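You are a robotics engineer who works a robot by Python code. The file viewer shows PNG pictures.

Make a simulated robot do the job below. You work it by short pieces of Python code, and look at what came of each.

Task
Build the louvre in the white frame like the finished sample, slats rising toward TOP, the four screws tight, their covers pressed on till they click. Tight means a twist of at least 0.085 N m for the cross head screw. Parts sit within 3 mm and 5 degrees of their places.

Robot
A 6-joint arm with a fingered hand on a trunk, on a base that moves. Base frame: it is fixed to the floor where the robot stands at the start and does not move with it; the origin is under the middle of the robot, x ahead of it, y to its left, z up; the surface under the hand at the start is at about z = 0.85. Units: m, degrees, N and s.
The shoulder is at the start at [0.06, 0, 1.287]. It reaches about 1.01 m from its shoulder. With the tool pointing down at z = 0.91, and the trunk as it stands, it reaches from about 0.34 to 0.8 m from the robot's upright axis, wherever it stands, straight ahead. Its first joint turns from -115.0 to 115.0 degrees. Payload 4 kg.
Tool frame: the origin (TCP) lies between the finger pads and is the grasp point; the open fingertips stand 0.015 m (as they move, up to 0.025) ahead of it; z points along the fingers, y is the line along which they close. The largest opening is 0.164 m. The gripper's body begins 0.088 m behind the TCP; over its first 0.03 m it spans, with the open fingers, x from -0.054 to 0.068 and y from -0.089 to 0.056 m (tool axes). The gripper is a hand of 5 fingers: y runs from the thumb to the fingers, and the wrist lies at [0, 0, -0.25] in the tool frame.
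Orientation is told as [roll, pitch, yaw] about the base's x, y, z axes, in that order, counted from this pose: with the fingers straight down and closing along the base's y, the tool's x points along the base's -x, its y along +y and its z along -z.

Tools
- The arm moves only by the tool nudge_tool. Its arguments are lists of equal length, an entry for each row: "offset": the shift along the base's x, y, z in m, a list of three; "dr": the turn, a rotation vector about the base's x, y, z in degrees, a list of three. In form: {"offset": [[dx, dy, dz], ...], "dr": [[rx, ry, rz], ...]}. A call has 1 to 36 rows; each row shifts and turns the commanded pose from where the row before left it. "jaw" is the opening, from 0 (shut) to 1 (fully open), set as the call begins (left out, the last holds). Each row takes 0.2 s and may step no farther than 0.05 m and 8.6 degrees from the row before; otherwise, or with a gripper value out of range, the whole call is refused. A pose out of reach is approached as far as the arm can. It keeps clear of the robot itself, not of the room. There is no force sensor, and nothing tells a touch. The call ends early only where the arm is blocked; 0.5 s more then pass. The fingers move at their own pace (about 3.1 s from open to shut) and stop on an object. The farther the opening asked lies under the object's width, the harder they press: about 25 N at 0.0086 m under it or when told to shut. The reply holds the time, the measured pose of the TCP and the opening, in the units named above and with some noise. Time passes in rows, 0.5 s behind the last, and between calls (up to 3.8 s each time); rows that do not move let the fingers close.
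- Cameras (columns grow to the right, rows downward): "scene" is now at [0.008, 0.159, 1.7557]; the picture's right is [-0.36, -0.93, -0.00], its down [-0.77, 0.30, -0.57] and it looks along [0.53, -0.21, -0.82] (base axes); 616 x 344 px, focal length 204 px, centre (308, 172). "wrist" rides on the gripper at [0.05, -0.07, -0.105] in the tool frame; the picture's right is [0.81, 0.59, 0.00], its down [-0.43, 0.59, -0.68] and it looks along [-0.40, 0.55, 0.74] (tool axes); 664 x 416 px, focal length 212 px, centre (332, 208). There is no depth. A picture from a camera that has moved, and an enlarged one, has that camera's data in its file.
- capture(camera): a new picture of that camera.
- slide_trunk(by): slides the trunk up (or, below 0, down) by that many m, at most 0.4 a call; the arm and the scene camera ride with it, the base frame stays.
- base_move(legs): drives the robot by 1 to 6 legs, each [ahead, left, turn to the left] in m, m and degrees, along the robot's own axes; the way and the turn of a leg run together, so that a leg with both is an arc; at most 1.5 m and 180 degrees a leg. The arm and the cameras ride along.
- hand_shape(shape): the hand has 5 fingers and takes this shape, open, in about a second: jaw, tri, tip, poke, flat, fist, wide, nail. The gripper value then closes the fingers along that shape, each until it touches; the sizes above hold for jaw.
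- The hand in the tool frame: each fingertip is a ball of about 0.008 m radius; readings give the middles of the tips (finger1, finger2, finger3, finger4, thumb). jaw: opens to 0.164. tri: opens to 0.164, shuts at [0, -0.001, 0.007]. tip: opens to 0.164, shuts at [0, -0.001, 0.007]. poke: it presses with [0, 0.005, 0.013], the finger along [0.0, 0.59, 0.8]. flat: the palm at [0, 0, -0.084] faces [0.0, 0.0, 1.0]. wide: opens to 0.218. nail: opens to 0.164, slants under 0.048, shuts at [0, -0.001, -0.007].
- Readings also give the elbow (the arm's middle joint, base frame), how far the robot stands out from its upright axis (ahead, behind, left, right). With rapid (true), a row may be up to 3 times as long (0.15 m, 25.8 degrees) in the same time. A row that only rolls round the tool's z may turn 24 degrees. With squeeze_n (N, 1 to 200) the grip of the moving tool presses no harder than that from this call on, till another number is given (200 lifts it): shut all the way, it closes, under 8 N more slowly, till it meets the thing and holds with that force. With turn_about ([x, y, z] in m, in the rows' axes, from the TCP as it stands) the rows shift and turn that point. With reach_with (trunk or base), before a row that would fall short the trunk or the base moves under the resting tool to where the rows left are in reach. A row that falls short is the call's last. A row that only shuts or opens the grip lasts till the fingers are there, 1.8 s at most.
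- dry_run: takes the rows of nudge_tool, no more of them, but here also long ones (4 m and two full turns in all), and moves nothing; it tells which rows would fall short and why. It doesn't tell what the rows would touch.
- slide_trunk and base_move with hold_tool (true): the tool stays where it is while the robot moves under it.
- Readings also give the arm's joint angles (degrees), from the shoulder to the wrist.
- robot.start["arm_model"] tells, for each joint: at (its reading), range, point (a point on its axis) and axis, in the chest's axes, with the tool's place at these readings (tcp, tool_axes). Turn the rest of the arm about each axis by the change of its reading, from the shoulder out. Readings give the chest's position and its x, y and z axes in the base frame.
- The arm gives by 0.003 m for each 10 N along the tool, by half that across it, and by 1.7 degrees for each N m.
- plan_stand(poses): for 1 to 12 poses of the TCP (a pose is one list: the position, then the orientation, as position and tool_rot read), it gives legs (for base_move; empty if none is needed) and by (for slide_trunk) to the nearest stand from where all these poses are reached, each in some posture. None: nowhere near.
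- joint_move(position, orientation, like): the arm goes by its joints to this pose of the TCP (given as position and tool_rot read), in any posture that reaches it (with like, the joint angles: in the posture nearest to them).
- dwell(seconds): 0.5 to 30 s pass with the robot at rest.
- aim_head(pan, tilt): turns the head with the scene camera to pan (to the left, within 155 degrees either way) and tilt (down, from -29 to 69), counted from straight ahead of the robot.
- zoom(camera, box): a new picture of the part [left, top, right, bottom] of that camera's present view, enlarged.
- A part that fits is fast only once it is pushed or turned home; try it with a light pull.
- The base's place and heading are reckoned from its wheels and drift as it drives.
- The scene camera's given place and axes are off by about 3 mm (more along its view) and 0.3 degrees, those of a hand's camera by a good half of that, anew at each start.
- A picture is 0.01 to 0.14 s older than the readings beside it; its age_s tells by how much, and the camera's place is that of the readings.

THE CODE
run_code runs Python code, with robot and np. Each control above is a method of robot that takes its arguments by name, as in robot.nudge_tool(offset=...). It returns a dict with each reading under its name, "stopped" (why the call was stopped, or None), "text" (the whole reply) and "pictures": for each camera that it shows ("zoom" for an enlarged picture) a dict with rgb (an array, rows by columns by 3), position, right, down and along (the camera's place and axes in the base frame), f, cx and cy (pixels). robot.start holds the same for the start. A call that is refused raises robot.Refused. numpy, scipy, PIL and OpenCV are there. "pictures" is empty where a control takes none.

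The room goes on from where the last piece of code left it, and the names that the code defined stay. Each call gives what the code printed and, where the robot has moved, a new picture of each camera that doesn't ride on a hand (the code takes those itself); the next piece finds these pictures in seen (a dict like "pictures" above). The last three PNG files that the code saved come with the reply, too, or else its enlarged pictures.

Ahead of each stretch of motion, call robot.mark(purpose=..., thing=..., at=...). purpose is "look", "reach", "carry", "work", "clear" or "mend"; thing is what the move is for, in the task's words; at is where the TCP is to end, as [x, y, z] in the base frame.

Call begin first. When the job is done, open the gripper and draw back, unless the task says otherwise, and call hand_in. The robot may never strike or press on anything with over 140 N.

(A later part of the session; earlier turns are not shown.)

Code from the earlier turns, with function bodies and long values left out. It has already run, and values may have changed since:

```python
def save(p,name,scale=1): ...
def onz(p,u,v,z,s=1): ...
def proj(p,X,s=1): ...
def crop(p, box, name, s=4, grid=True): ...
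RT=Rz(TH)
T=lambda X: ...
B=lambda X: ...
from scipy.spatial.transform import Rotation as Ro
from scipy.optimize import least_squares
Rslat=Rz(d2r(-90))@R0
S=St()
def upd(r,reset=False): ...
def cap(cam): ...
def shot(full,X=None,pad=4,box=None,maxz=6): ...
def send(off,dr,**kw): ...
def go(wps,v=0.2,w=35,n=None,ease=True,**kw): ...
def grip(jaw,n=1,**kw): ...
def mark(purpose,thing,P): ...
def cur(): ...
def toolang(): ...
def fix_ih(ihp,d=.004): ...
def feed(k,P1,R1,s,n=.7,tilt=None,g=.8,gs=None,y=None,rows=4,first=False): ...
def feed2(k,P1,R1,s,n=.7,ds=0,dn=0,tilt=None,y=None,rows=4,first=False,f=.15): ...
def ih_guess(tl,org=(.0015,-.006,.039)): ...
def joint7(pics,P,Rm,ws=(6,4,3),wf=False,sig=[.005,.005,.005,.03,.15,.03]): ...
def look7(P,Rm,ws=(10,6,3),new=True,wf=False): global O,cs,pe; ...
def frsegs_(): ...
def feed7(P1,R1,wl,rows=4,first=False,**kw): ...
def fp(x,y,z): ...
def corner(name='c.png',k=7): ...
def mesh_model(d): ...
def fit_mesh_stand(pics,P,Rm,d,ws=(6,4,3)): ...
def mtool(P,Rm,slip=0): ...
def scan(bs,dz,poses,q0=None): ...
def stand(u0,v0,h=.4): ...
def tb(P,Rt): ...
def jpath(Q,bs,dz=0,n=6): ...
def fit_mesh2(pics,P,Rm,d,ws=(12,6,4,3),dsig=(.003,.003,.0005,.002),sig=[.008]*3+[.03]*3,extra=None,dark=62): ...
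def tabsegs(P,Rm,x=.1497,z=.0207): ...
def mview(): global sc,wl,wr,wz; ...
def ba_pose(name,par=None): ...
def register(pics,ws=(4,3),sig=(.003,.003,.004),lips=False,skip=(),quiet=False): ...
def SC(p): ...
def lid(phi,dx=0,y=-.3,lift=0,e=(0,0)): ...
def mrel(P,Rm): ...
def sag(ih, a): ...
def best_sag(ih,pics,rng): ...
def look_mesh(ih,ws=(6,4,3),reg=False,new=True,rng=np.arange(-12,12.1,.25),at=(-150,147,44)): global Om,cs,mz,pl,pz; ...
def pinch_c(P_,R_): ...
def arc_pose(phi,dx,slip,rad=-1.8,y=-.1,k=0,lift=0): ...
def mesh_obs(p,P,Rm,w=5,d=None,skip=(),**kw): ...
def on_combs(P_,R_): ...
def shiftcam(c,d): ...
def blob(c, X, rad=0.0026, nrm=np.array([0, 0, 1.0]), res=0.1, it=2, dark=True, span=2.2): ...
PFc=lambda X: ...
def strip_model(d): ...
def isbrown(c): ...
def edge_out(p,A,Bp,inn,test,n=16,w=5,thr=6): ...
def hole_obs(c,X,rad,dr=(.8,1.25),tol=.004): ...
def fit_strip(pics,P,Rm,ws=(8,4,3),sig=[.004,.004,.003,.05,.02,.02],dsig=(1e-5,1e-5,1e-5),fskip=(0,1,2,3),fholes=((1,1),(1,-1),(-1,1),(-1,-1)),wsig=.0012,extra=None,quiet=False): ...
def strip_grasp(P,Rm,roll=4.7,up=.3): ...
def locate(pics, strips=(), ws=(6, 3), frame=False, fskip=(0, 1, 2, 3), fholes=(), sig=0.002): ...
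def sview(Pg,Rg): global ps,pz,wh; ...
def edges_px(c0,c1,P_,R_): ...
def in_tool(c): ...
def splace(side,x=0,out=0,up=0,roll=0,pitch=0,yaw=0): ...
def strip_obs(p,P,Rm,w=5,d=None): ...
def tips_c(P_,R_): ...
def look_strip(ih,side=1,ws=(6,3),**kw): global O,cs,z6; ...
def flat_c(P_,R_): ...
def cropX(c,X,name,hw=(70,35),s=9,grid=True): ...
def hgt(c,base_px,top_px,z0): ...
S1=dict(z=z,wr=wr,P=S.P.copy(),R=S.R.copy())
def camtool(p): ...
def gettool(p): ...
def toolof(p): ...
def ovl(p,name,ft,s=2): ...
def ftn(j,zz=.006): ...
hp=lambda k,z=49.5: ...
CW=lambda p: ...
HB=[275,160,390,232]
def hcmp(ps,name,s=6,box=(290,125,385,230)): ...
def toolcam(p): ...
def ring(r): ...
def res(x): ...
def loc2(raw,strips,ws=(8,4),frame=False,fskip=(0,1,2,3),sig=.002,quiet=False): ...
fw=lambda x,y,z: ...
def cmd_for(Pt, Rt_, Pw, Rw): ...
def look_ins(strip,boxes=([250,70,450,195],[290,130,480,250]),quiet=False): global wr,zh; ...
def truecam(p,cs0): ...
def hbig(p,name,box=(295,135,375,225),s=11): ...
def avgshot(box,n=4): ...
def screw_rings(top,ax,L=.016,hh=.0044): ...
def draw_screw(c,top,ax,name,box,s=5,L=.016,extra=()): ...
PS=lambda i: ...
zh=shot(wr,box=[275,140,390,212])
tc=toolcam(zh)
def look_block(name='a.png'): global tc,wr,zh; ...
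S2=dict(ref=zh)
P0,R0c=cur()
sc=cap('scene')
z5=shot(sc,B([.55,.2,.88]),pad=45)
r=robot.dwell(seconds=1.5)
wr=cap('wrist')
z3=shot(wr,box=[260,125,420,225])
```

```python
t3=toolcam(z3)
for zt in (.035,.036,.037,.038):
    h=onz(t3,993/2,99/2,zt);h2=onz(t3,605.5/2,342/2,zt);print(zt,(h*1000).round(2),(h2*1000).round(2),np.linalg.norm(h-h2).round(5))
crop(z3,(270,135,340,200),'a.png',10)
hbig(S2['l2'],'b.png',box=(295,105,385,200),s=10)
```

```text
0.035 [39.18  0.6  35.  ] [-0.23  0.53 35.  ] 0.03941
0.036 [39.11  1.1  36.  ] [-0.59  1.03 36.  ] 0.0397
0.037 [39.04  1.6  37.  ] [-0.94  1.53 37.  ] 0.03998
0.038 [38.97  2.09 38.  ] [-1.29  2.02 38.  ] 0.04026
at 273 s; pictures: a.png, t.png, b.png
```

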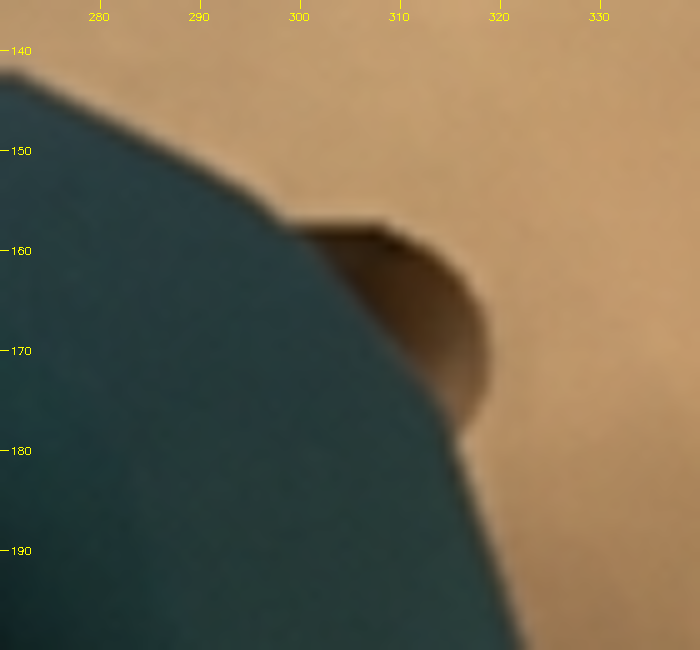

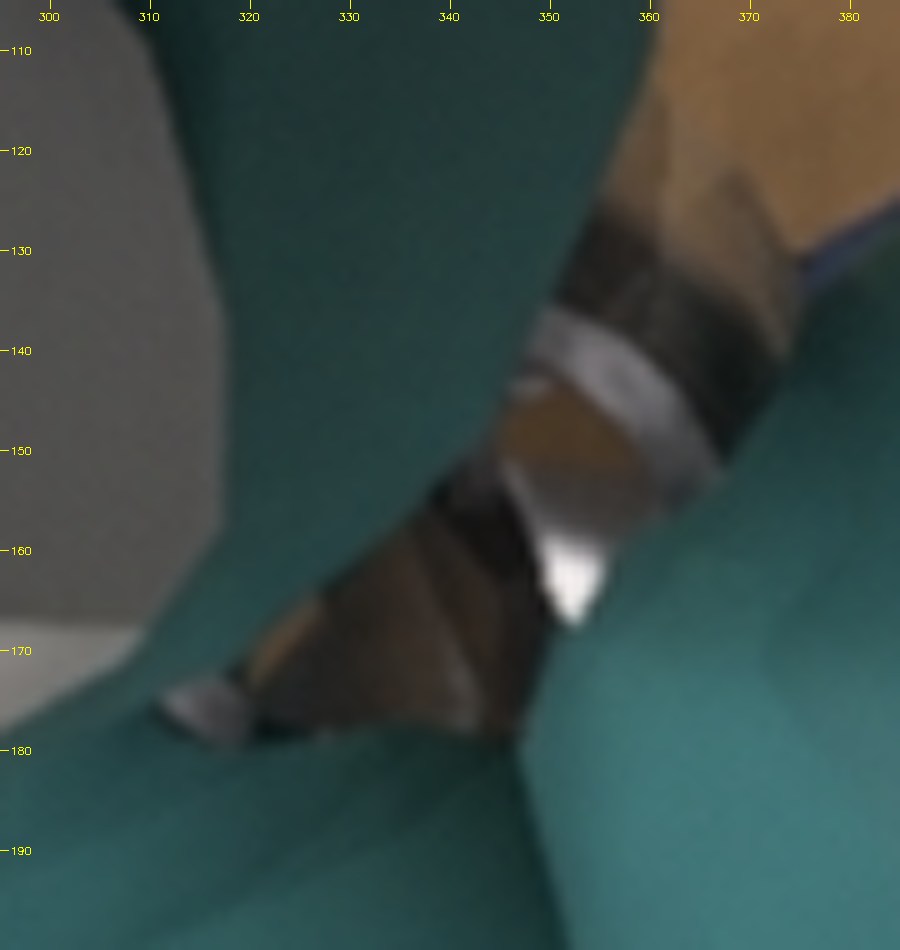

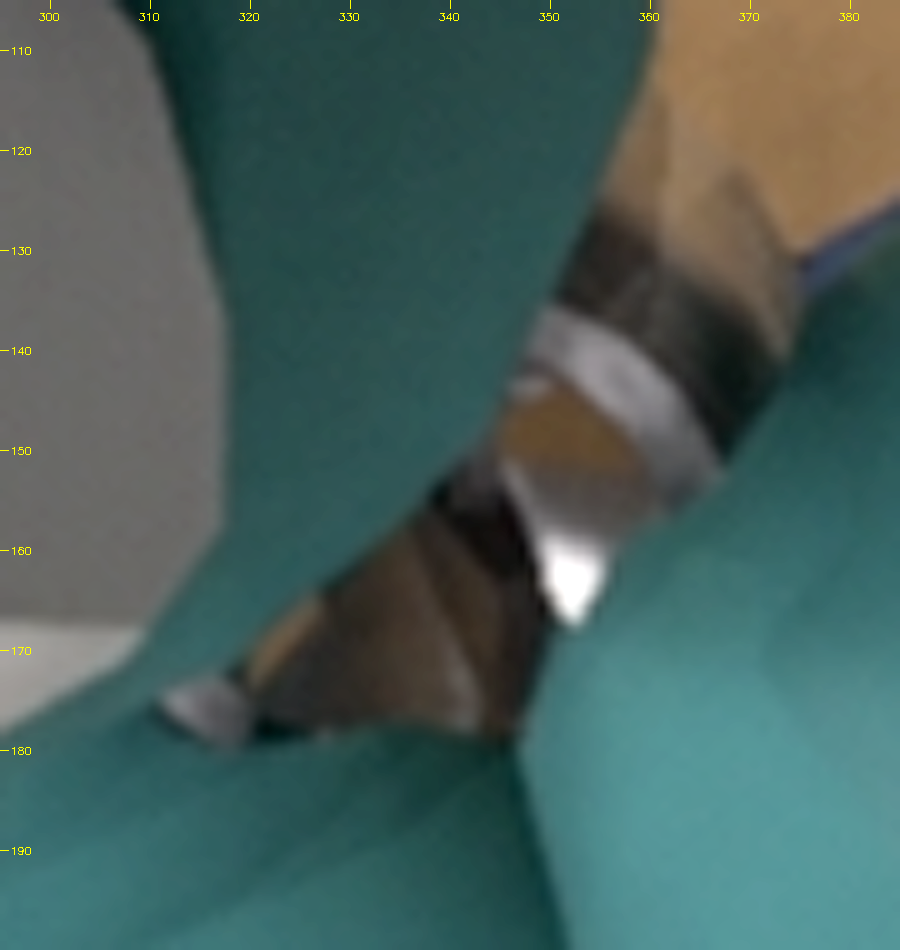

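```python
RINGS={'i':(0,.00283),'o':(0,.00358),'c':(.00105,.00445),'l':(.0042,.00445)}
tcH=toolcam(S1['z2'])
def fit_head(pts,zprior=(3.5,.7),tc_=None,x0=None,quiet=False,tp=12):
    tc_=tc_ or tcH;t=np.linspace(0,2*np.pi,720)
    def un(x): return x[:3]/1000,Ro.from_rotvec([x[3]/57.3,x[4]/57.3,0]).as_matrix()
    def res(x):
        P_,R_=un(x);out=[]
        for k,qs in pts.items():
            d,r=RINGS[k];Q=proj(tc_,P_+np.c_[r*np.cos(t),r*np.sin(t),d+0*t]@R_.T);cen=Q.mean(0)
            for q in qs:
                j=np.argmin(((Q-q)**2).sum(1));tg=Q[(j+1)%719]-Q[j-1];n=np.array([tg[1],-tg[0]]);n/=np.linalg.norm(n);out.append((q-Q[j])@n/.5)
        return np.r_[out,(x[2]-zprior[0])/zprior[1],x[3:]/tp]
    q=np.mean(pts['o'],0);X=onz(tc_,335,q[1],zprior[0]/1000)*1000
    o=least_squares(res,np.r_[X,0,0] if x0 is None else x0,diff_step=None,x_scale=[.2,.2,.2,2,2]);P_,R_=un(o.x);tip=P_+R_@[0,0,.0202]
    if not quiet: print('top',o.x[:3].round(2),'rot',o.x[3:].round(1),'tip',(tip*1000).round(2),'rms',np.sqrt(np.mean(o.fun**2)).round(2),'sd',np.sqrt(np.diag(np.linalg.inv(o.jac.T@o.jac))).round(2))
    return P_,R_,tip
A_=np.array
fit_head({'o':A_([(303.4,184.5),(368,184.5),(335.5,158.6),(335.5,210)]),'i':A_([(310.4,184),(360.8,184),(335.5,164.6),(335.5,204.3)]),'l':A_([(336,130.6),(356.3,135.3),(367,144),(305,143)]),'c':A_([(296.3,180),(375.8,178),(336,148.5)])},(3.3,.3));
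fit_head({'o':A_([(338,146.8),(346,148.3),(356,155),(362,165),(364,171),(332,202.7),(320,201),(308,193),(301.5,182),(347,200)]),'i':A_([(335,151),(332,196.3),(307,178),(358,174)]),'l':A_([(350,126),(356,129),(363,135),(368,142)]),'c':A_([(345,137.5),(352,140),(360,147)])},(3.8,.5));
fit_head({'o':A_([(350.5,135.5),(356,138),(361,143),(365,148),(367.5,152),(311,175.5),(315,179)]),'i':A_([(350,142),(355,146),(359,151),(317.5,173),(320.5,177)]),'l':A_([(361,113),(368,121),(375,132)]),'c':A_([(355,125),(362,130),(369,136),(374,141)])},(6.5,.7),x0=[0,0,6.5,-5,-5]);
```

```text
top [-0.21  0.5   3.19] rot [-0.5  0.1] tip [-0.16  0.68 23.39] rms 0.86 sd [0.11 0.16 0.25 0.98 1.17]
top [ 0.1  -0.63  3.65] rot [-9.7 -4.1] tip [-1.35  2.78 23.51] rms 1.07 sd [0.14 0.21 0.33 1.25 0.67]
top [ 0.9  -0.78  5.52] rot [-4.9 -1.6] tip [ 0.34  0.95 25.64] rms 0.98 sd [0.17 0.27 0.42 1.81 0.56]
at 273 s; pictures: none, as the robot has not moved
```

```python
P0,R0c=cur();mark('mend','second screw',P0+[0,0,-.014])
off=B(np.array([[.0002,-.0006,-.0055],[0,-.0001,-.005],[0,0,-.0035]]))
send(off,np.zeros((3,3)))
wr=cap('wrist');S2['m']=shot(wr,box=HB);print(S.r['fingertips'])
hcmp([S2['l2'],S2['m']],'b.png',s=7,box=(290,110,380,225))
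z3=shot(wr,box=[260,125,420,225]);save(z3,'a.png',2)
```

```text
t 274.2 stopped None | TCP(table) [ 0.5318 -0.4734  0.89  ] cmd-meas mm [ 3.6  1.5 -0. ] rot err [-0.3   0.1   0.05] w 0.0054 q [ 46.  45.   0. 115.   1.  20. -37.] chest z 1.2863
[[0.0925, -0.0302, 0.0026], [0.0046, 0.0074, 0.0062], [-0.0045, 0.007, 0.0064], [-0.0979, -0.0317, 0.0009], [-0.0008, -0.0098, 0.0054]]
at 274 s; pictures: scene, t.png, b.png, a.png
```

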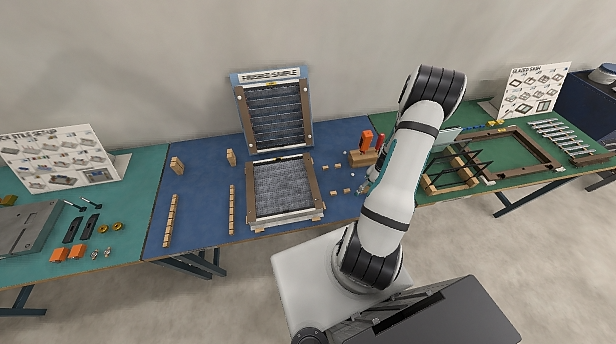

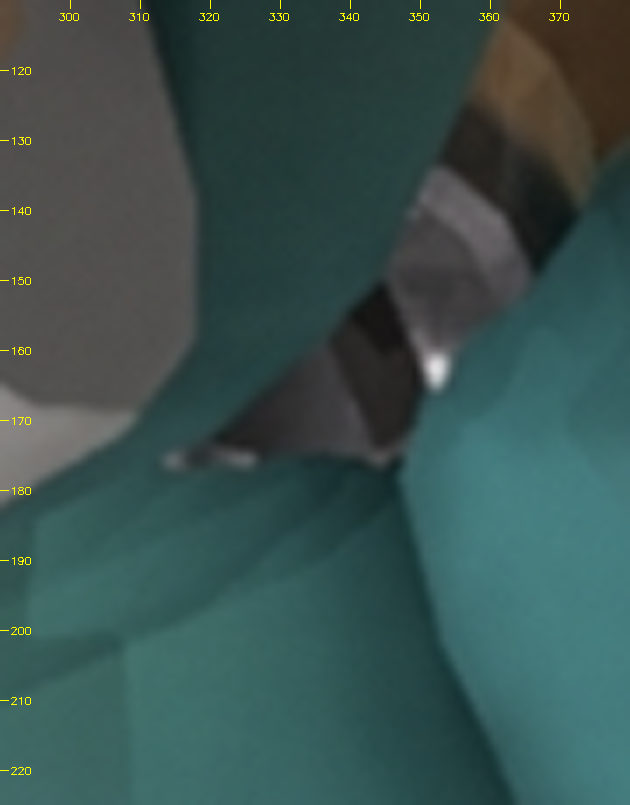

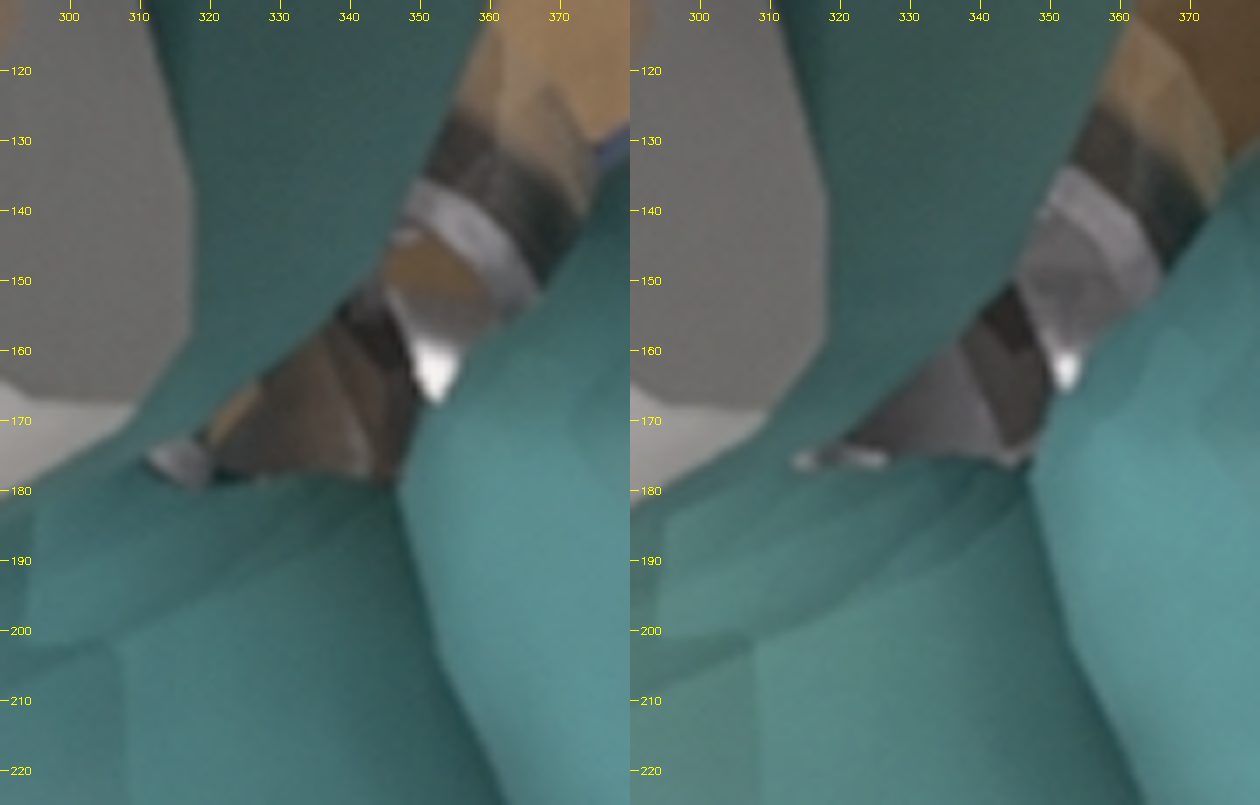

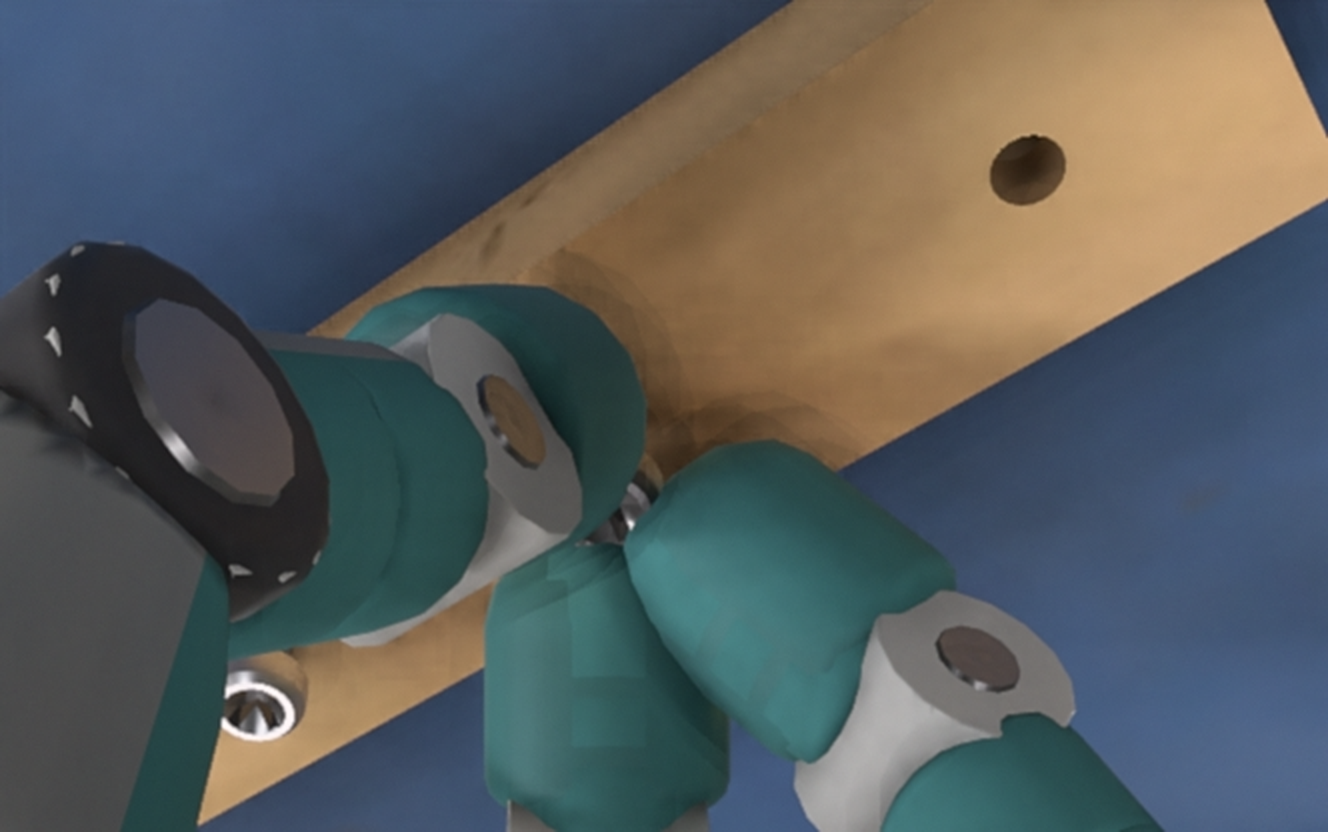

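```python
t3=toolcam(z3);Pt,Rt_=toolof(z3)
for zt in (.022,.023,.024):
    h=onz(t3,1028/2,170/2,zt);s3=onz(t3,258/2,712/2,zt-.0118);print(zt,(h*1000).round(2),(s3*1000).round(2),np.linalg.norm((h-s3)[:2])/2,((h+s3)/2*1000).round(2))
print(np.degrees(T(Ro.from_matrix(Rt_@(RT@Rslat).T).as_rotvec())))
```

```text
0.022 [39.66  0.83 22.  ] [-39.17   0.91  10.2 ] 0.039413163888269986 [ 0.25  0.87 16.1 ]
0.023 [39.59  1.38 23.  ] [-39.93   1.52  11.2 ] 0.03975888912804223 [-0.17  1.45 17.1 ]
0.024 [39.51  1.93 24.  ] [-40.7    2.12  12.2 ] 0.040104633943081364 [-0.59  2.03 18.1 ]
[ 0.1644 -0.0741 -0.0022]
at 274 s; pictures: none, as the robot has not moved
```

```python
P0,R0c=cur()
go([(P0+np.array([1.5,-.8,-4.5])/1000,R0c),(P0+np.array([1.6,-.8,-8.8])/1000,R0c)],n=6)
wr=cap('wrist');S2['m2']=shot(wr,box=HB);print(S.r['fingertips'])
hcmp([S2['m'],S2['m2']],'b.png',s=7,box=(290,110,380,225))
z3=shot(wr,box=[260,125,420,225]);save(z3,'a.png',2)
```

```text
t 275.5 stopped None | TCP(table) [ 0.5309 -0.474   0.8865] cmd-meas mm [ 6.1  1.3 -5.3] rot err [-0.2  -0.3  -0.05] w 0.0053 q [ 46.  46.   0. 114.   0.  20. -36.] chest z 1.287
[[0.0925, -0.0302, 0.0026], [0.0061, 0.0064, 0.0057], [-0.0048, 0.0044, 0.0047], [-0.0979, -0.0317, 0.0009], [0.0004, -0.0065, 0.0041]]
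at 276 s; pictures: scene, t.png, b.png, a.png
```

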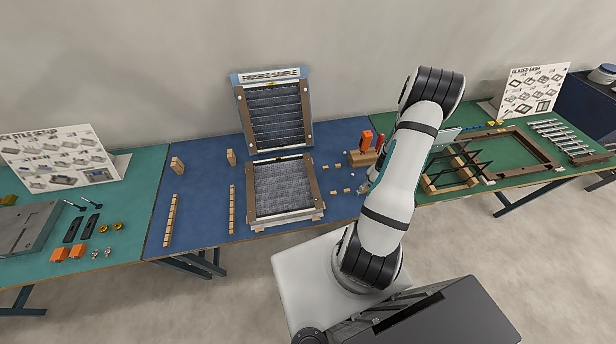

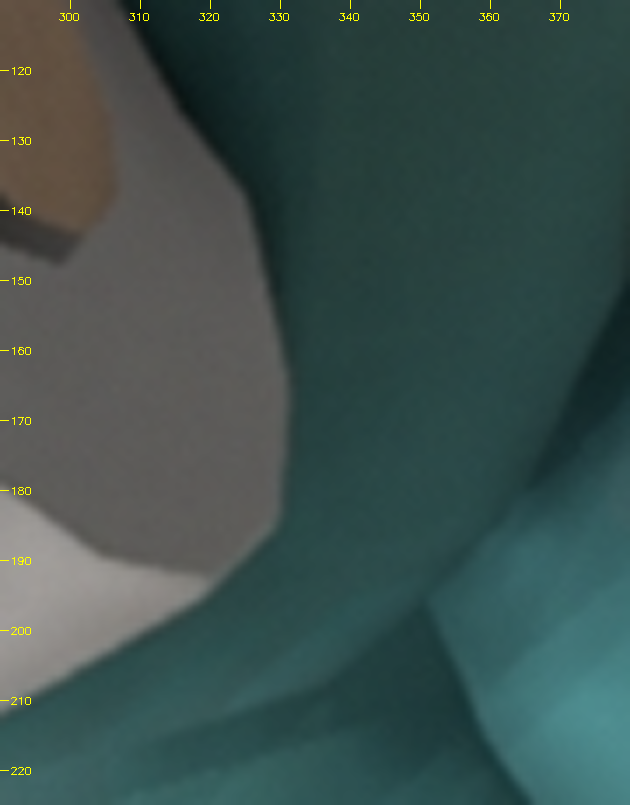

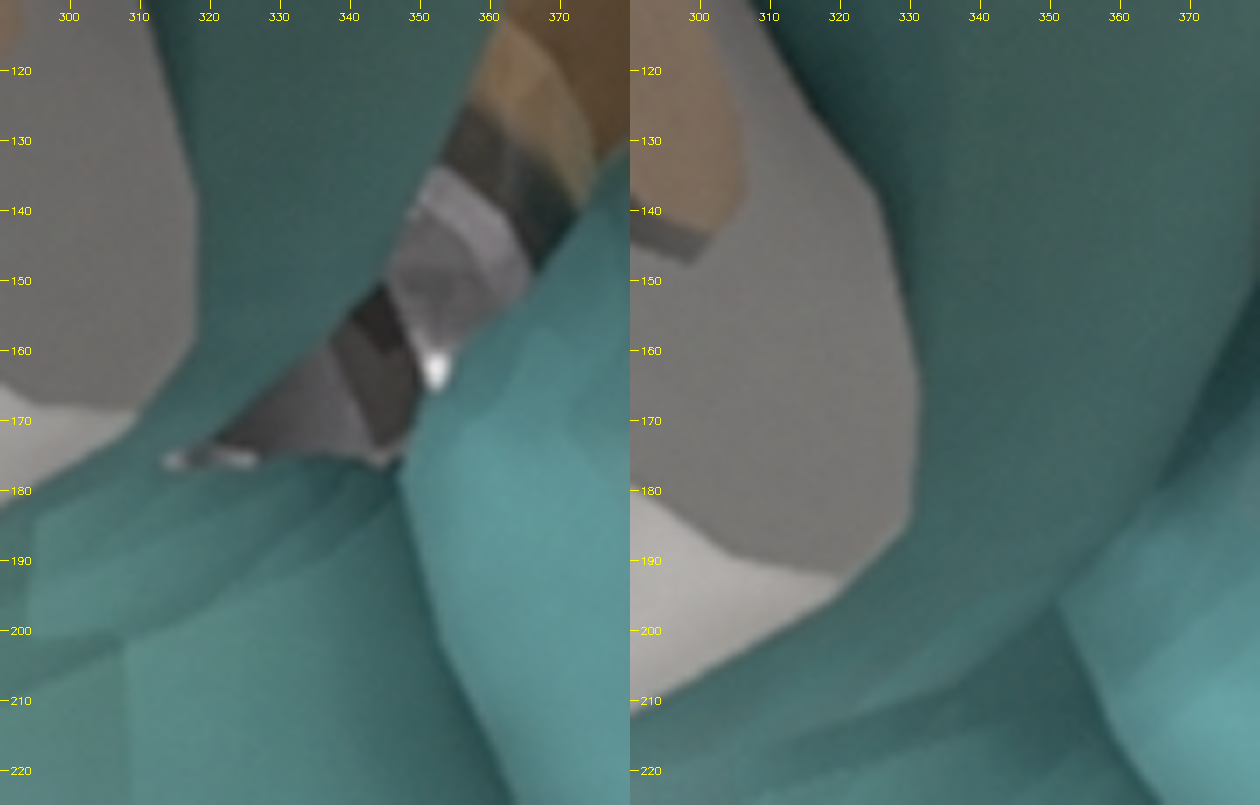

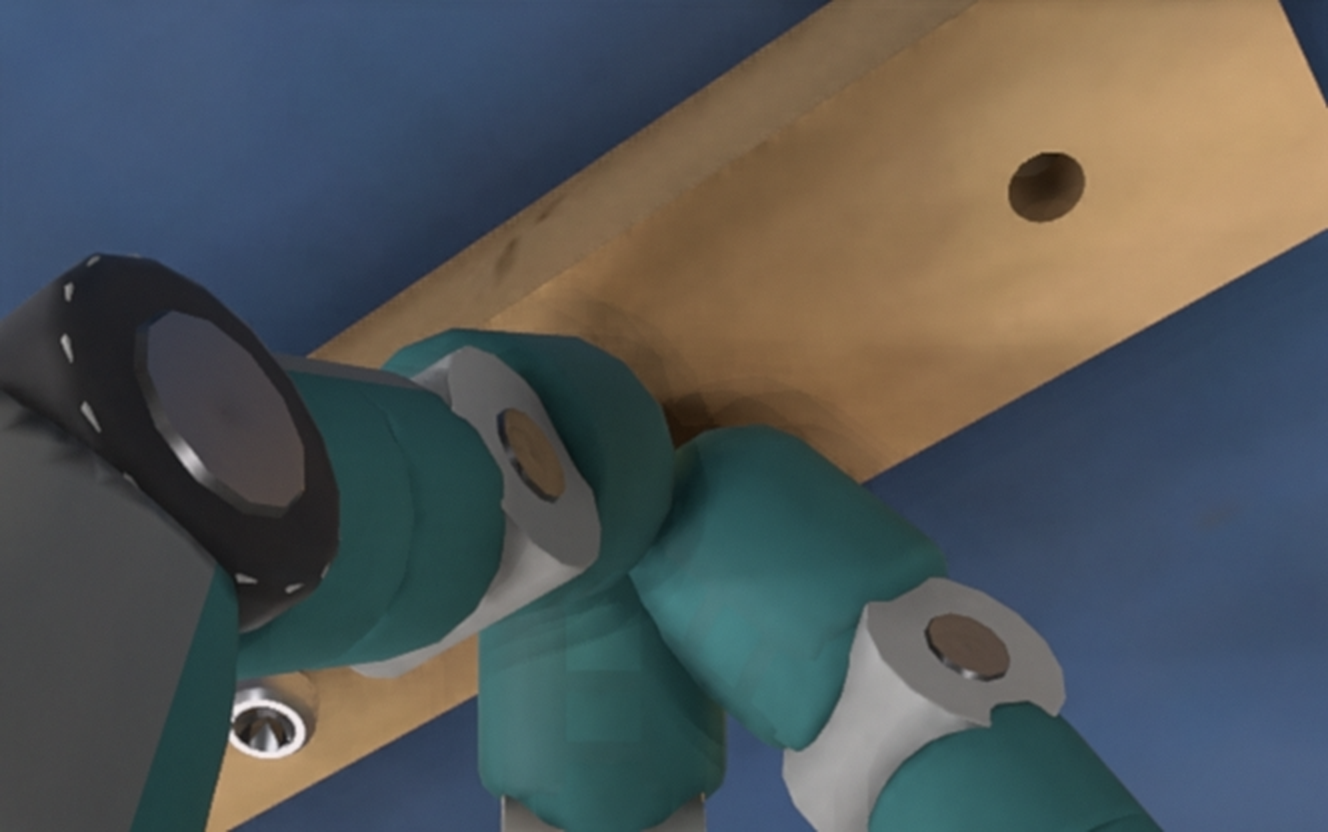

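```python
P0,R0c=cur()
go([(P0+np.array([0,0,7.])/1000,R0c)],n=3,ease=False,jaw=.11,squeeze_n=8)
look_block()
```

```text
t 276.6 stopped None | TCP(table) [ 0.5338 -0.4745  0.8873] cmd-meas mm [3.3 1.8 0.9] rot err [-0.2  -0.1  -0.05] w 0.0195 q [ 46.  46.   0. 114.   0.  20. -36.] chest z 1.2871
[ 0.5355 -0.4747  0.8854]
at 277 s; pictures: scene, a.png
```

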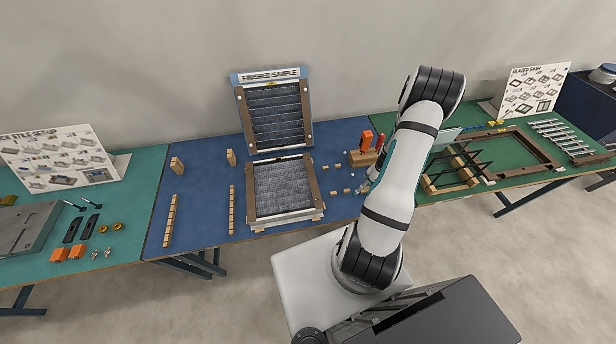

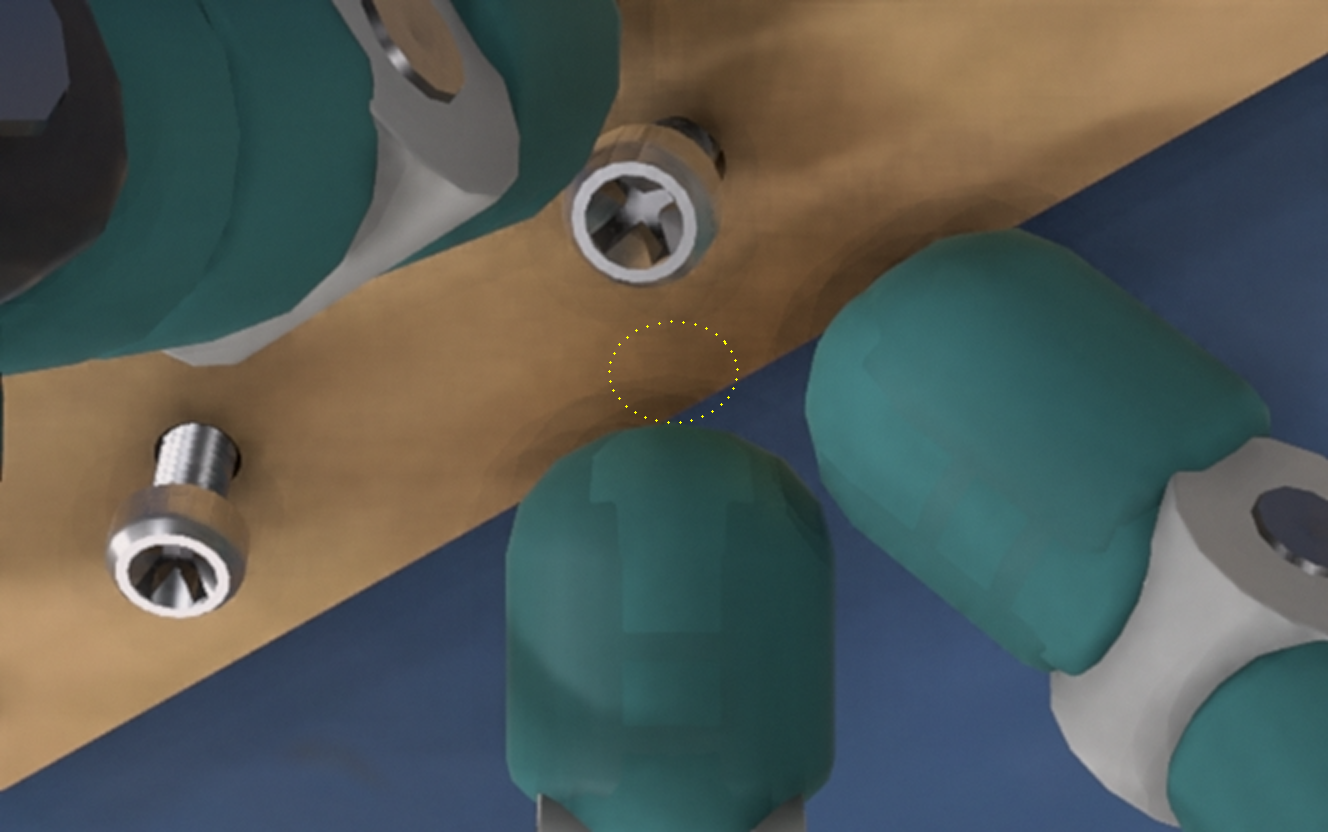

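```python
S2['lean']=zh
z3=shot(wr,box=[280,135,391,205]);t3=toolcam(z3)
crop(z3,(250,190,360,320),'a.png',8)
zw=shot(wr,box=[260,125,420,225]);save(zw,'b.png',2)
```

```text
at 277 s; pictures: a.png, b.png
```

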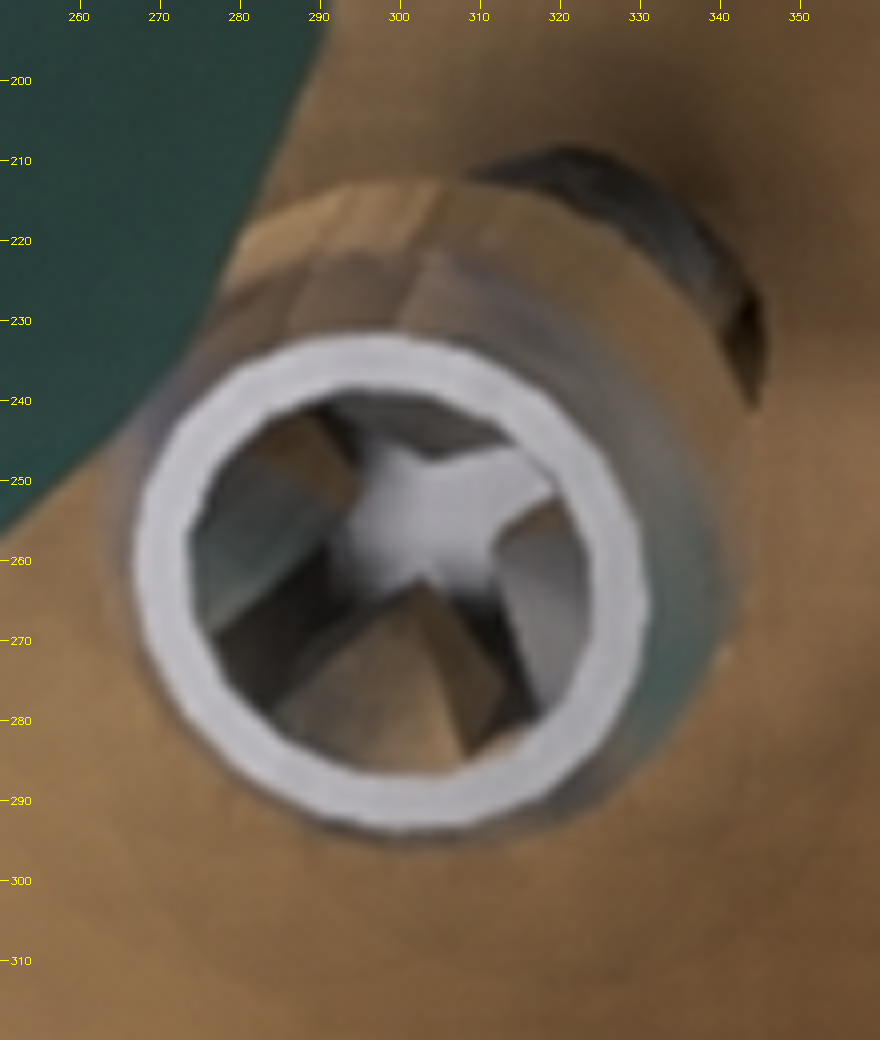

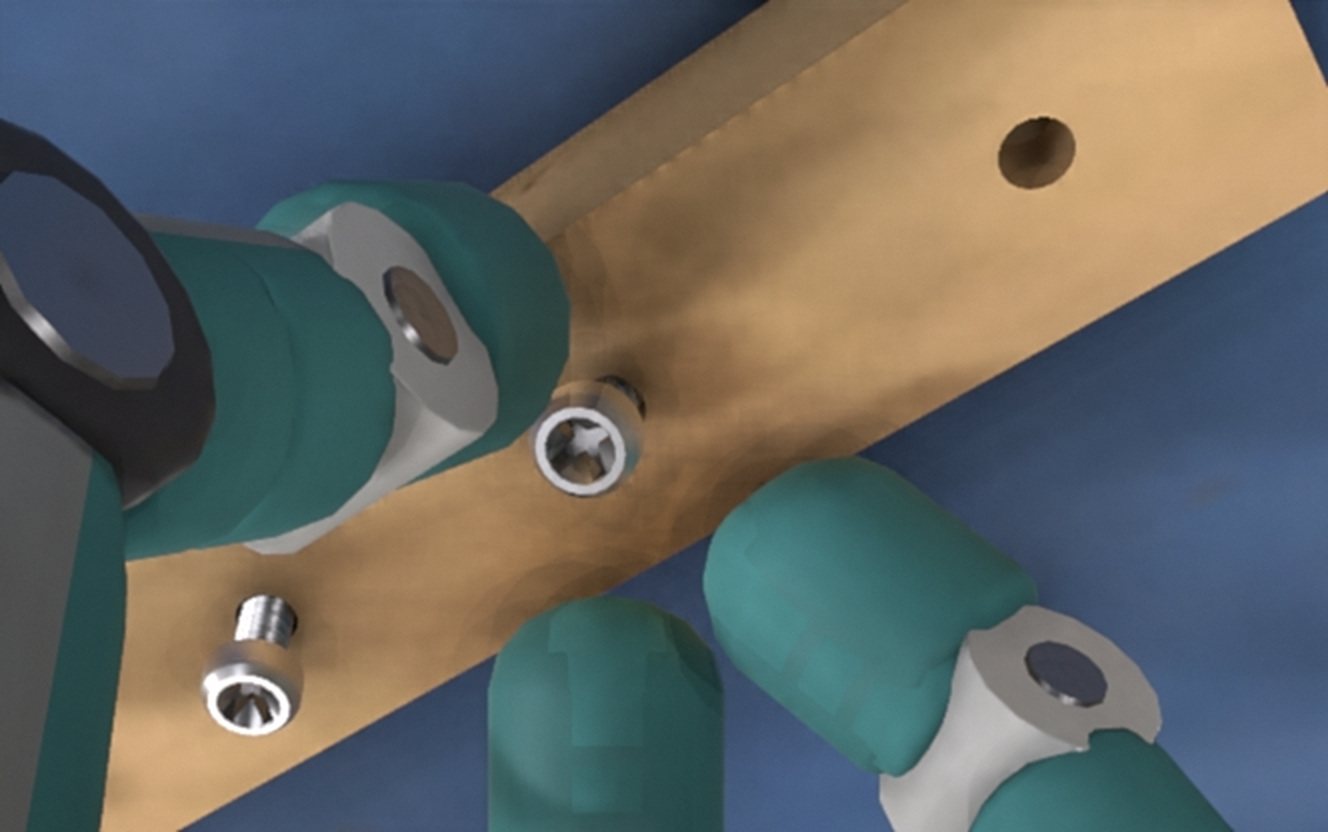

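```python
tw=toolcam(zw)
for zt in (.020,.021,.022,.023):
    h=onz(tw,1037/2,152.5/2,zt);s3=onz(tw,266/2,621/2,zt);print(zt,(h*1000).round(2),(s3*1000).round(2),(np.linalg.norm((h-s3)[:2])/2).round(5),((h+s3)/2*1000).round(2))
pts={'o':A_([(266.7,260),(331,265),(297,231.7),(301,293.7),(275,240),(322,242),(322,285),(277,284)]),'i':A_([(273.7,260),(324,264),(297,238.4),(301,286.9)]),'l':A_([(300,212.5),(315,214),(328,220),(338,229),(344,241),(343,262),(286,216)]),'c':A_([(303,221.5),(289,223.5),(262.5,256),(305,296)])}
for zp in (8,10,12):
    P_,R_,tip=fit_head(pts,(zp,.2),t3,x0=[0,-4,zp,-20,0],tp=100);a=R_[:,2];print('   at block top',((P_+a*(.0212-P_[2])/a[2])*1000).round(2),'tilt',np.degrees(np.arccos(a[2])).round(1))
```

```text
0.02 [41.   -1.15 20.  ] [-38.01  -1.24  20.  ] 0.0395 [ 1.49 -1.2  20.  ]
0.021 [40.93 -0.6  21.  ] [-38.71  -0.7   21.  ] 0.03982 [ 1.11 -0.65 21.  ]
0.022 [40.87 -0.06 22.  ] [-39.4   -0.16  22.  ] 0.04013 [ 0.73 -0.11 22.  ]
0.023 [40.8   0.48 23.  ] [-40.1    0.38  23.  ] 0.04045 [ 0.35  0.43 23.  ]
top [ 1.78 -5.79  8.5 ] rot [-17.1   0.6] tip [ 2.    0.15 27.81] rms 1.43 sd [0.07 0.1  0.17 0.58 0.62]
   at block top [ 1.93 -1.88 21.2 ] tilt 17.1
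top [ 1.17 -4.98 10.02] rot [-17.4   0.9] tip [ 1.48  1.08 29.29] rms 1.03 sd [0.07 0.1  0.18 0.59 0.64]
   at block top [ 1.35 -1.47 21.2 ] tilt 17.5
top [ 0.56 -4.14 11.57] rot [-17.7   1.1] tip [ 0.94  2.   30.81] rms 1.36 sd [0.07 0.1  0.18 0.59 0.65]
   at block top [ 0.75 -1.07 21.2 ] tilt 17.7
at 277 s; pictures: none, as the robot has not moved
```

```python
Pt,Rt_=toolof(zw);P0,R0c=cur()
PH2=P0+np.array([-.85,1.25,-(20.7-14.6)])/1000   # command that puts the hole on the tool axis, block top at tool z 14.6
print(PH2)
go([(P0+[0,0,.024],R0c)],v=.08,n=2,ease=False)
r=robot.hand_shape(shape='jaw');upd(r);print(r['text'])
go([(PH2+[0,0,.012],R0c)],v=.008,n=12,jaw=.16)
wr=cap('wrist');save(wr,'wr.png',2);look_block();print(S.r['fingertips'])
```

```text
[ 0.5362 -0.4715  0.8821]
t 277.5 stopped None | TCP(table) [ 0.532  -0.474   0.9124] cmd-meas mm [ 5.   1.3 -0.2] rot err [-0.2  -0.1  -0.05] w 0.0177 q [ 46.  42.   0. 116.   0.  22. -36.] chest z 1.2872
clock: 278.4
position: [0.4472, -0.5551, 0.9121]
tool_rot: [-0.1, 0.1, -99.4]
gripper_width: 0.1567
shape: jaw
fingertips: [[0.0855, -0.0275, 0.0062], [0.0523, 0.072, 0.0073], [-0.0517, 0.0717, 0.0072], [-0.0869, -0.0284, 0.0055], [0.0001, -0.0885, 0.0071]]
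joint angles: [45.8, 42.1, 0.0, 115.9, 0.3, 22.2, -36.3]
elbow: [0.3135, -0.4207, 1.5228]
trunk travel left (down, up): [-0.815, 0.175]
robot x, y, heading: [0.0703, -0.2336, 0.5]
stands out: [0.468, 0.347, 0.32, 0.417]
chest position: [0.0698, -0.2333, 1.2872]
chest axes: [[1.0, 0.0057, -0.001], [-0.0057, 1.0, 0.0006], [0.001, -0.0006, 1.0]]
head pan, tilt: [-21.1, 55.2]
t 283.4 stopped None | TCP(table) [ 0.5314 -0.4737  0.8945] cmd-meas mm [ 4.8  2.2 -0.4] rot err [-0.2  -0.2  -0.05] w 0.0271 q [ 46.  45.   0. 115.   0.  20. -36.] chest z 1.2872
[ 0.532  -0.4741  0.8948]
[[0.0189, -0.0073, 0.0059], [0.0133, 0.0178, 0.0061], [-0.0128, 0.0167, 0.0057], [-0.0205, -0.0065, 0.0062], [-0.0002, -0.0213, 0.0079]]
at 283 s; pictures: scene, wr.png, a.png
```

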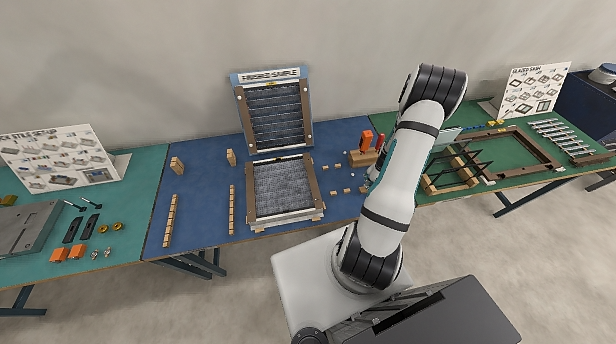

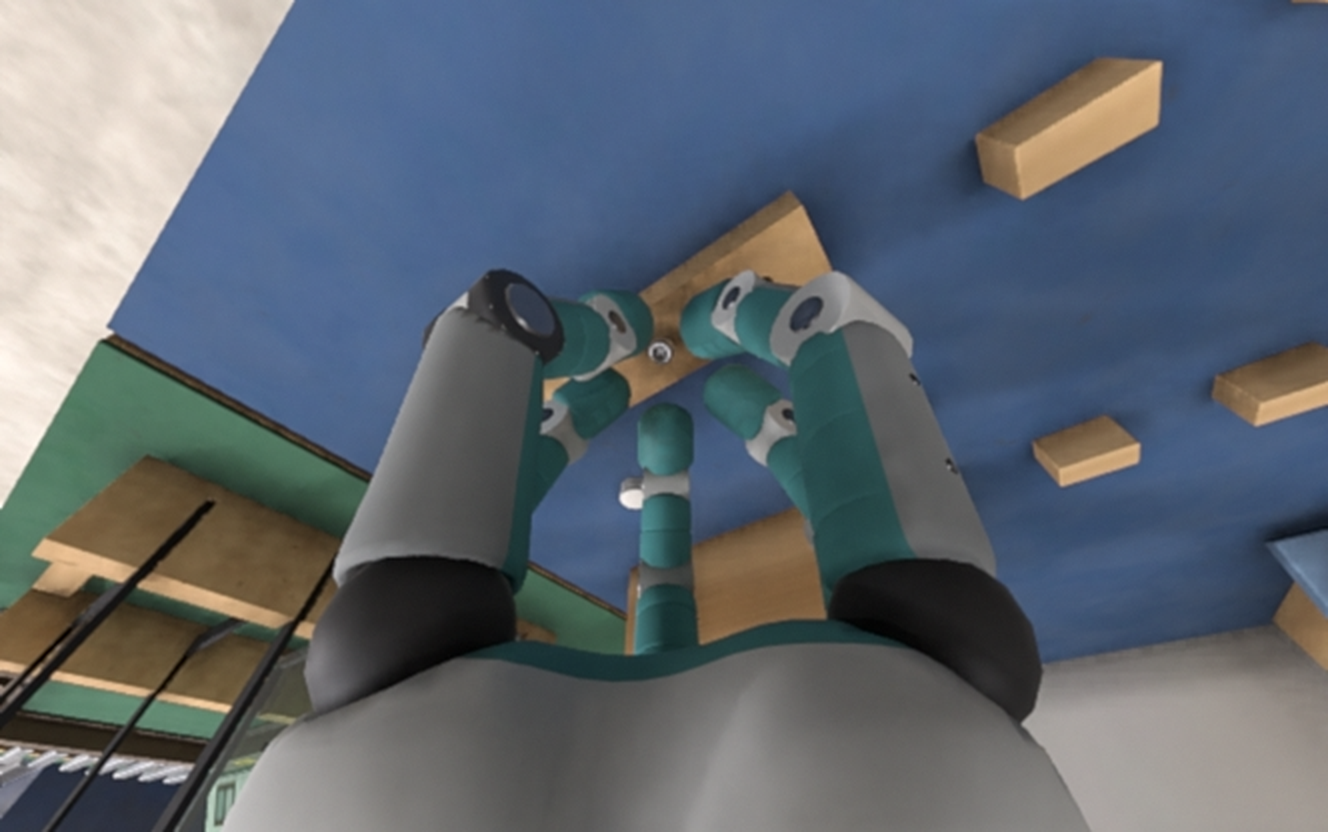

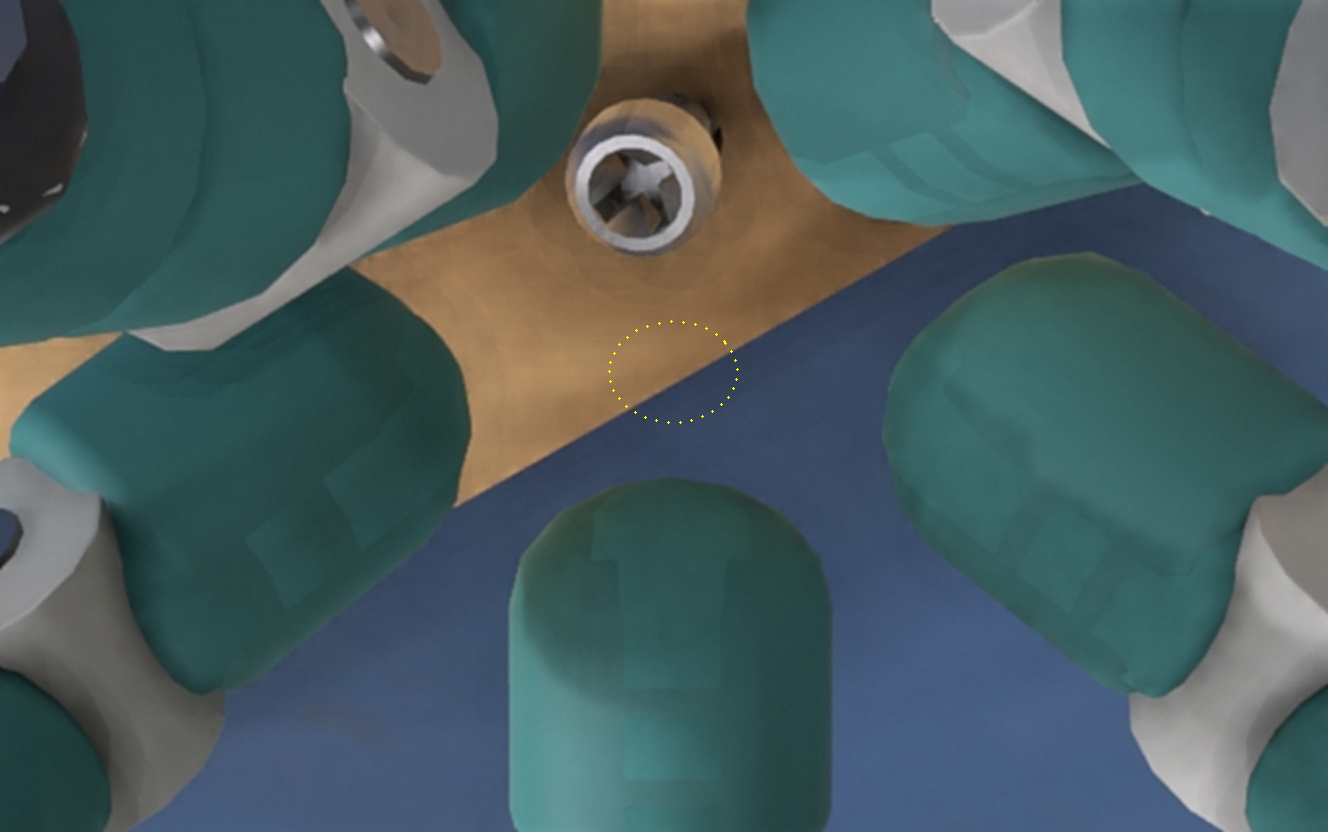

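```python
X=onz(tc,634/2,193/2,.0173);print(X*1000,'hole',(X+np.array([.05,4.15,10.7])/1000)*1000)
Hh=X+np.array([.05,4.15,10.7])/1000
P0,R0c=cur()
go([(P0+[Hh[1],Hh[0],-(Hh[2]-.0148)],R0c)],v=.02)
look_block()
```

```text
[-0.6146 -2.6626 17.3   ] hole [-0.5646  1.4874 28.    ]
t 284.9 stopped None | TCP(table) [ 0.5346 -0.4736  0.8813] cmd-meas mm [ 3.   1.6 -0.4] rot err [-0.2  -0.1  -0.05] w 0.0269 q [ 46.  47.   0. 114.   0.  20. -36.] chest z 1.2873
[ 0.5348 -0.4737  0.8801]
at 285 s; pictures: scene, a.png
```

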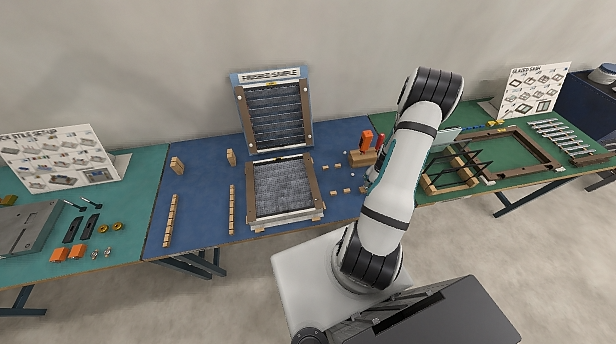

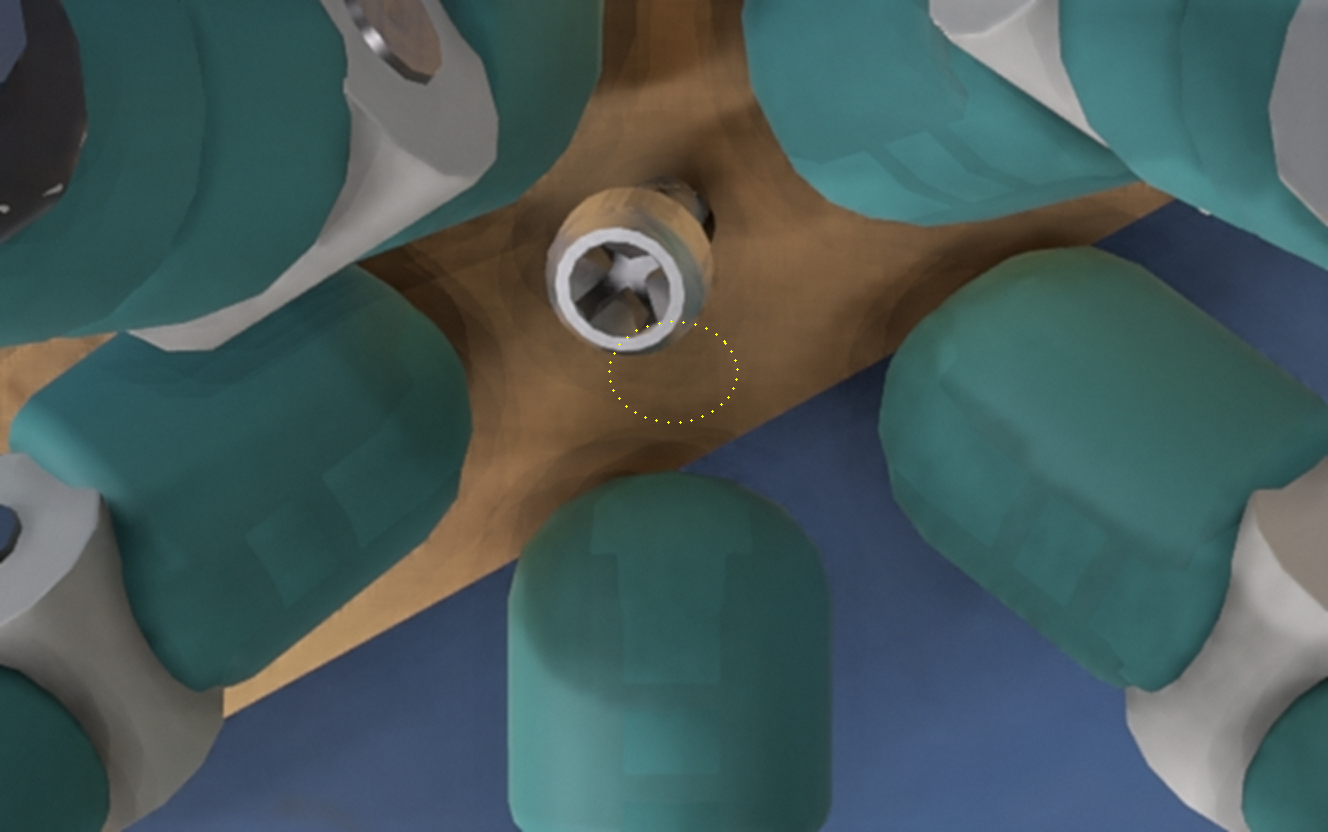

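```python
zw=shot(wr,box=[300,85,440,173]);save(zw,'a.png',2);tw=toolcam(zw)
t1=toolcam(S1['z3'])
print('first grasp corners',[(onz(t1,x/2,y/2,z_)*1000).round(2) for x,y,z_ in((701,152,.01515),(693,60,.01515+.0162),(909,441,.01515))])
```

```text
first grasp corners [array([ 19.8 , -15.4 ,  15.15]), array([ 19.76, -15.21,  31.35]), array([19.45, 16.57, 15.15])]
at 285 s; pictures: a.png
```

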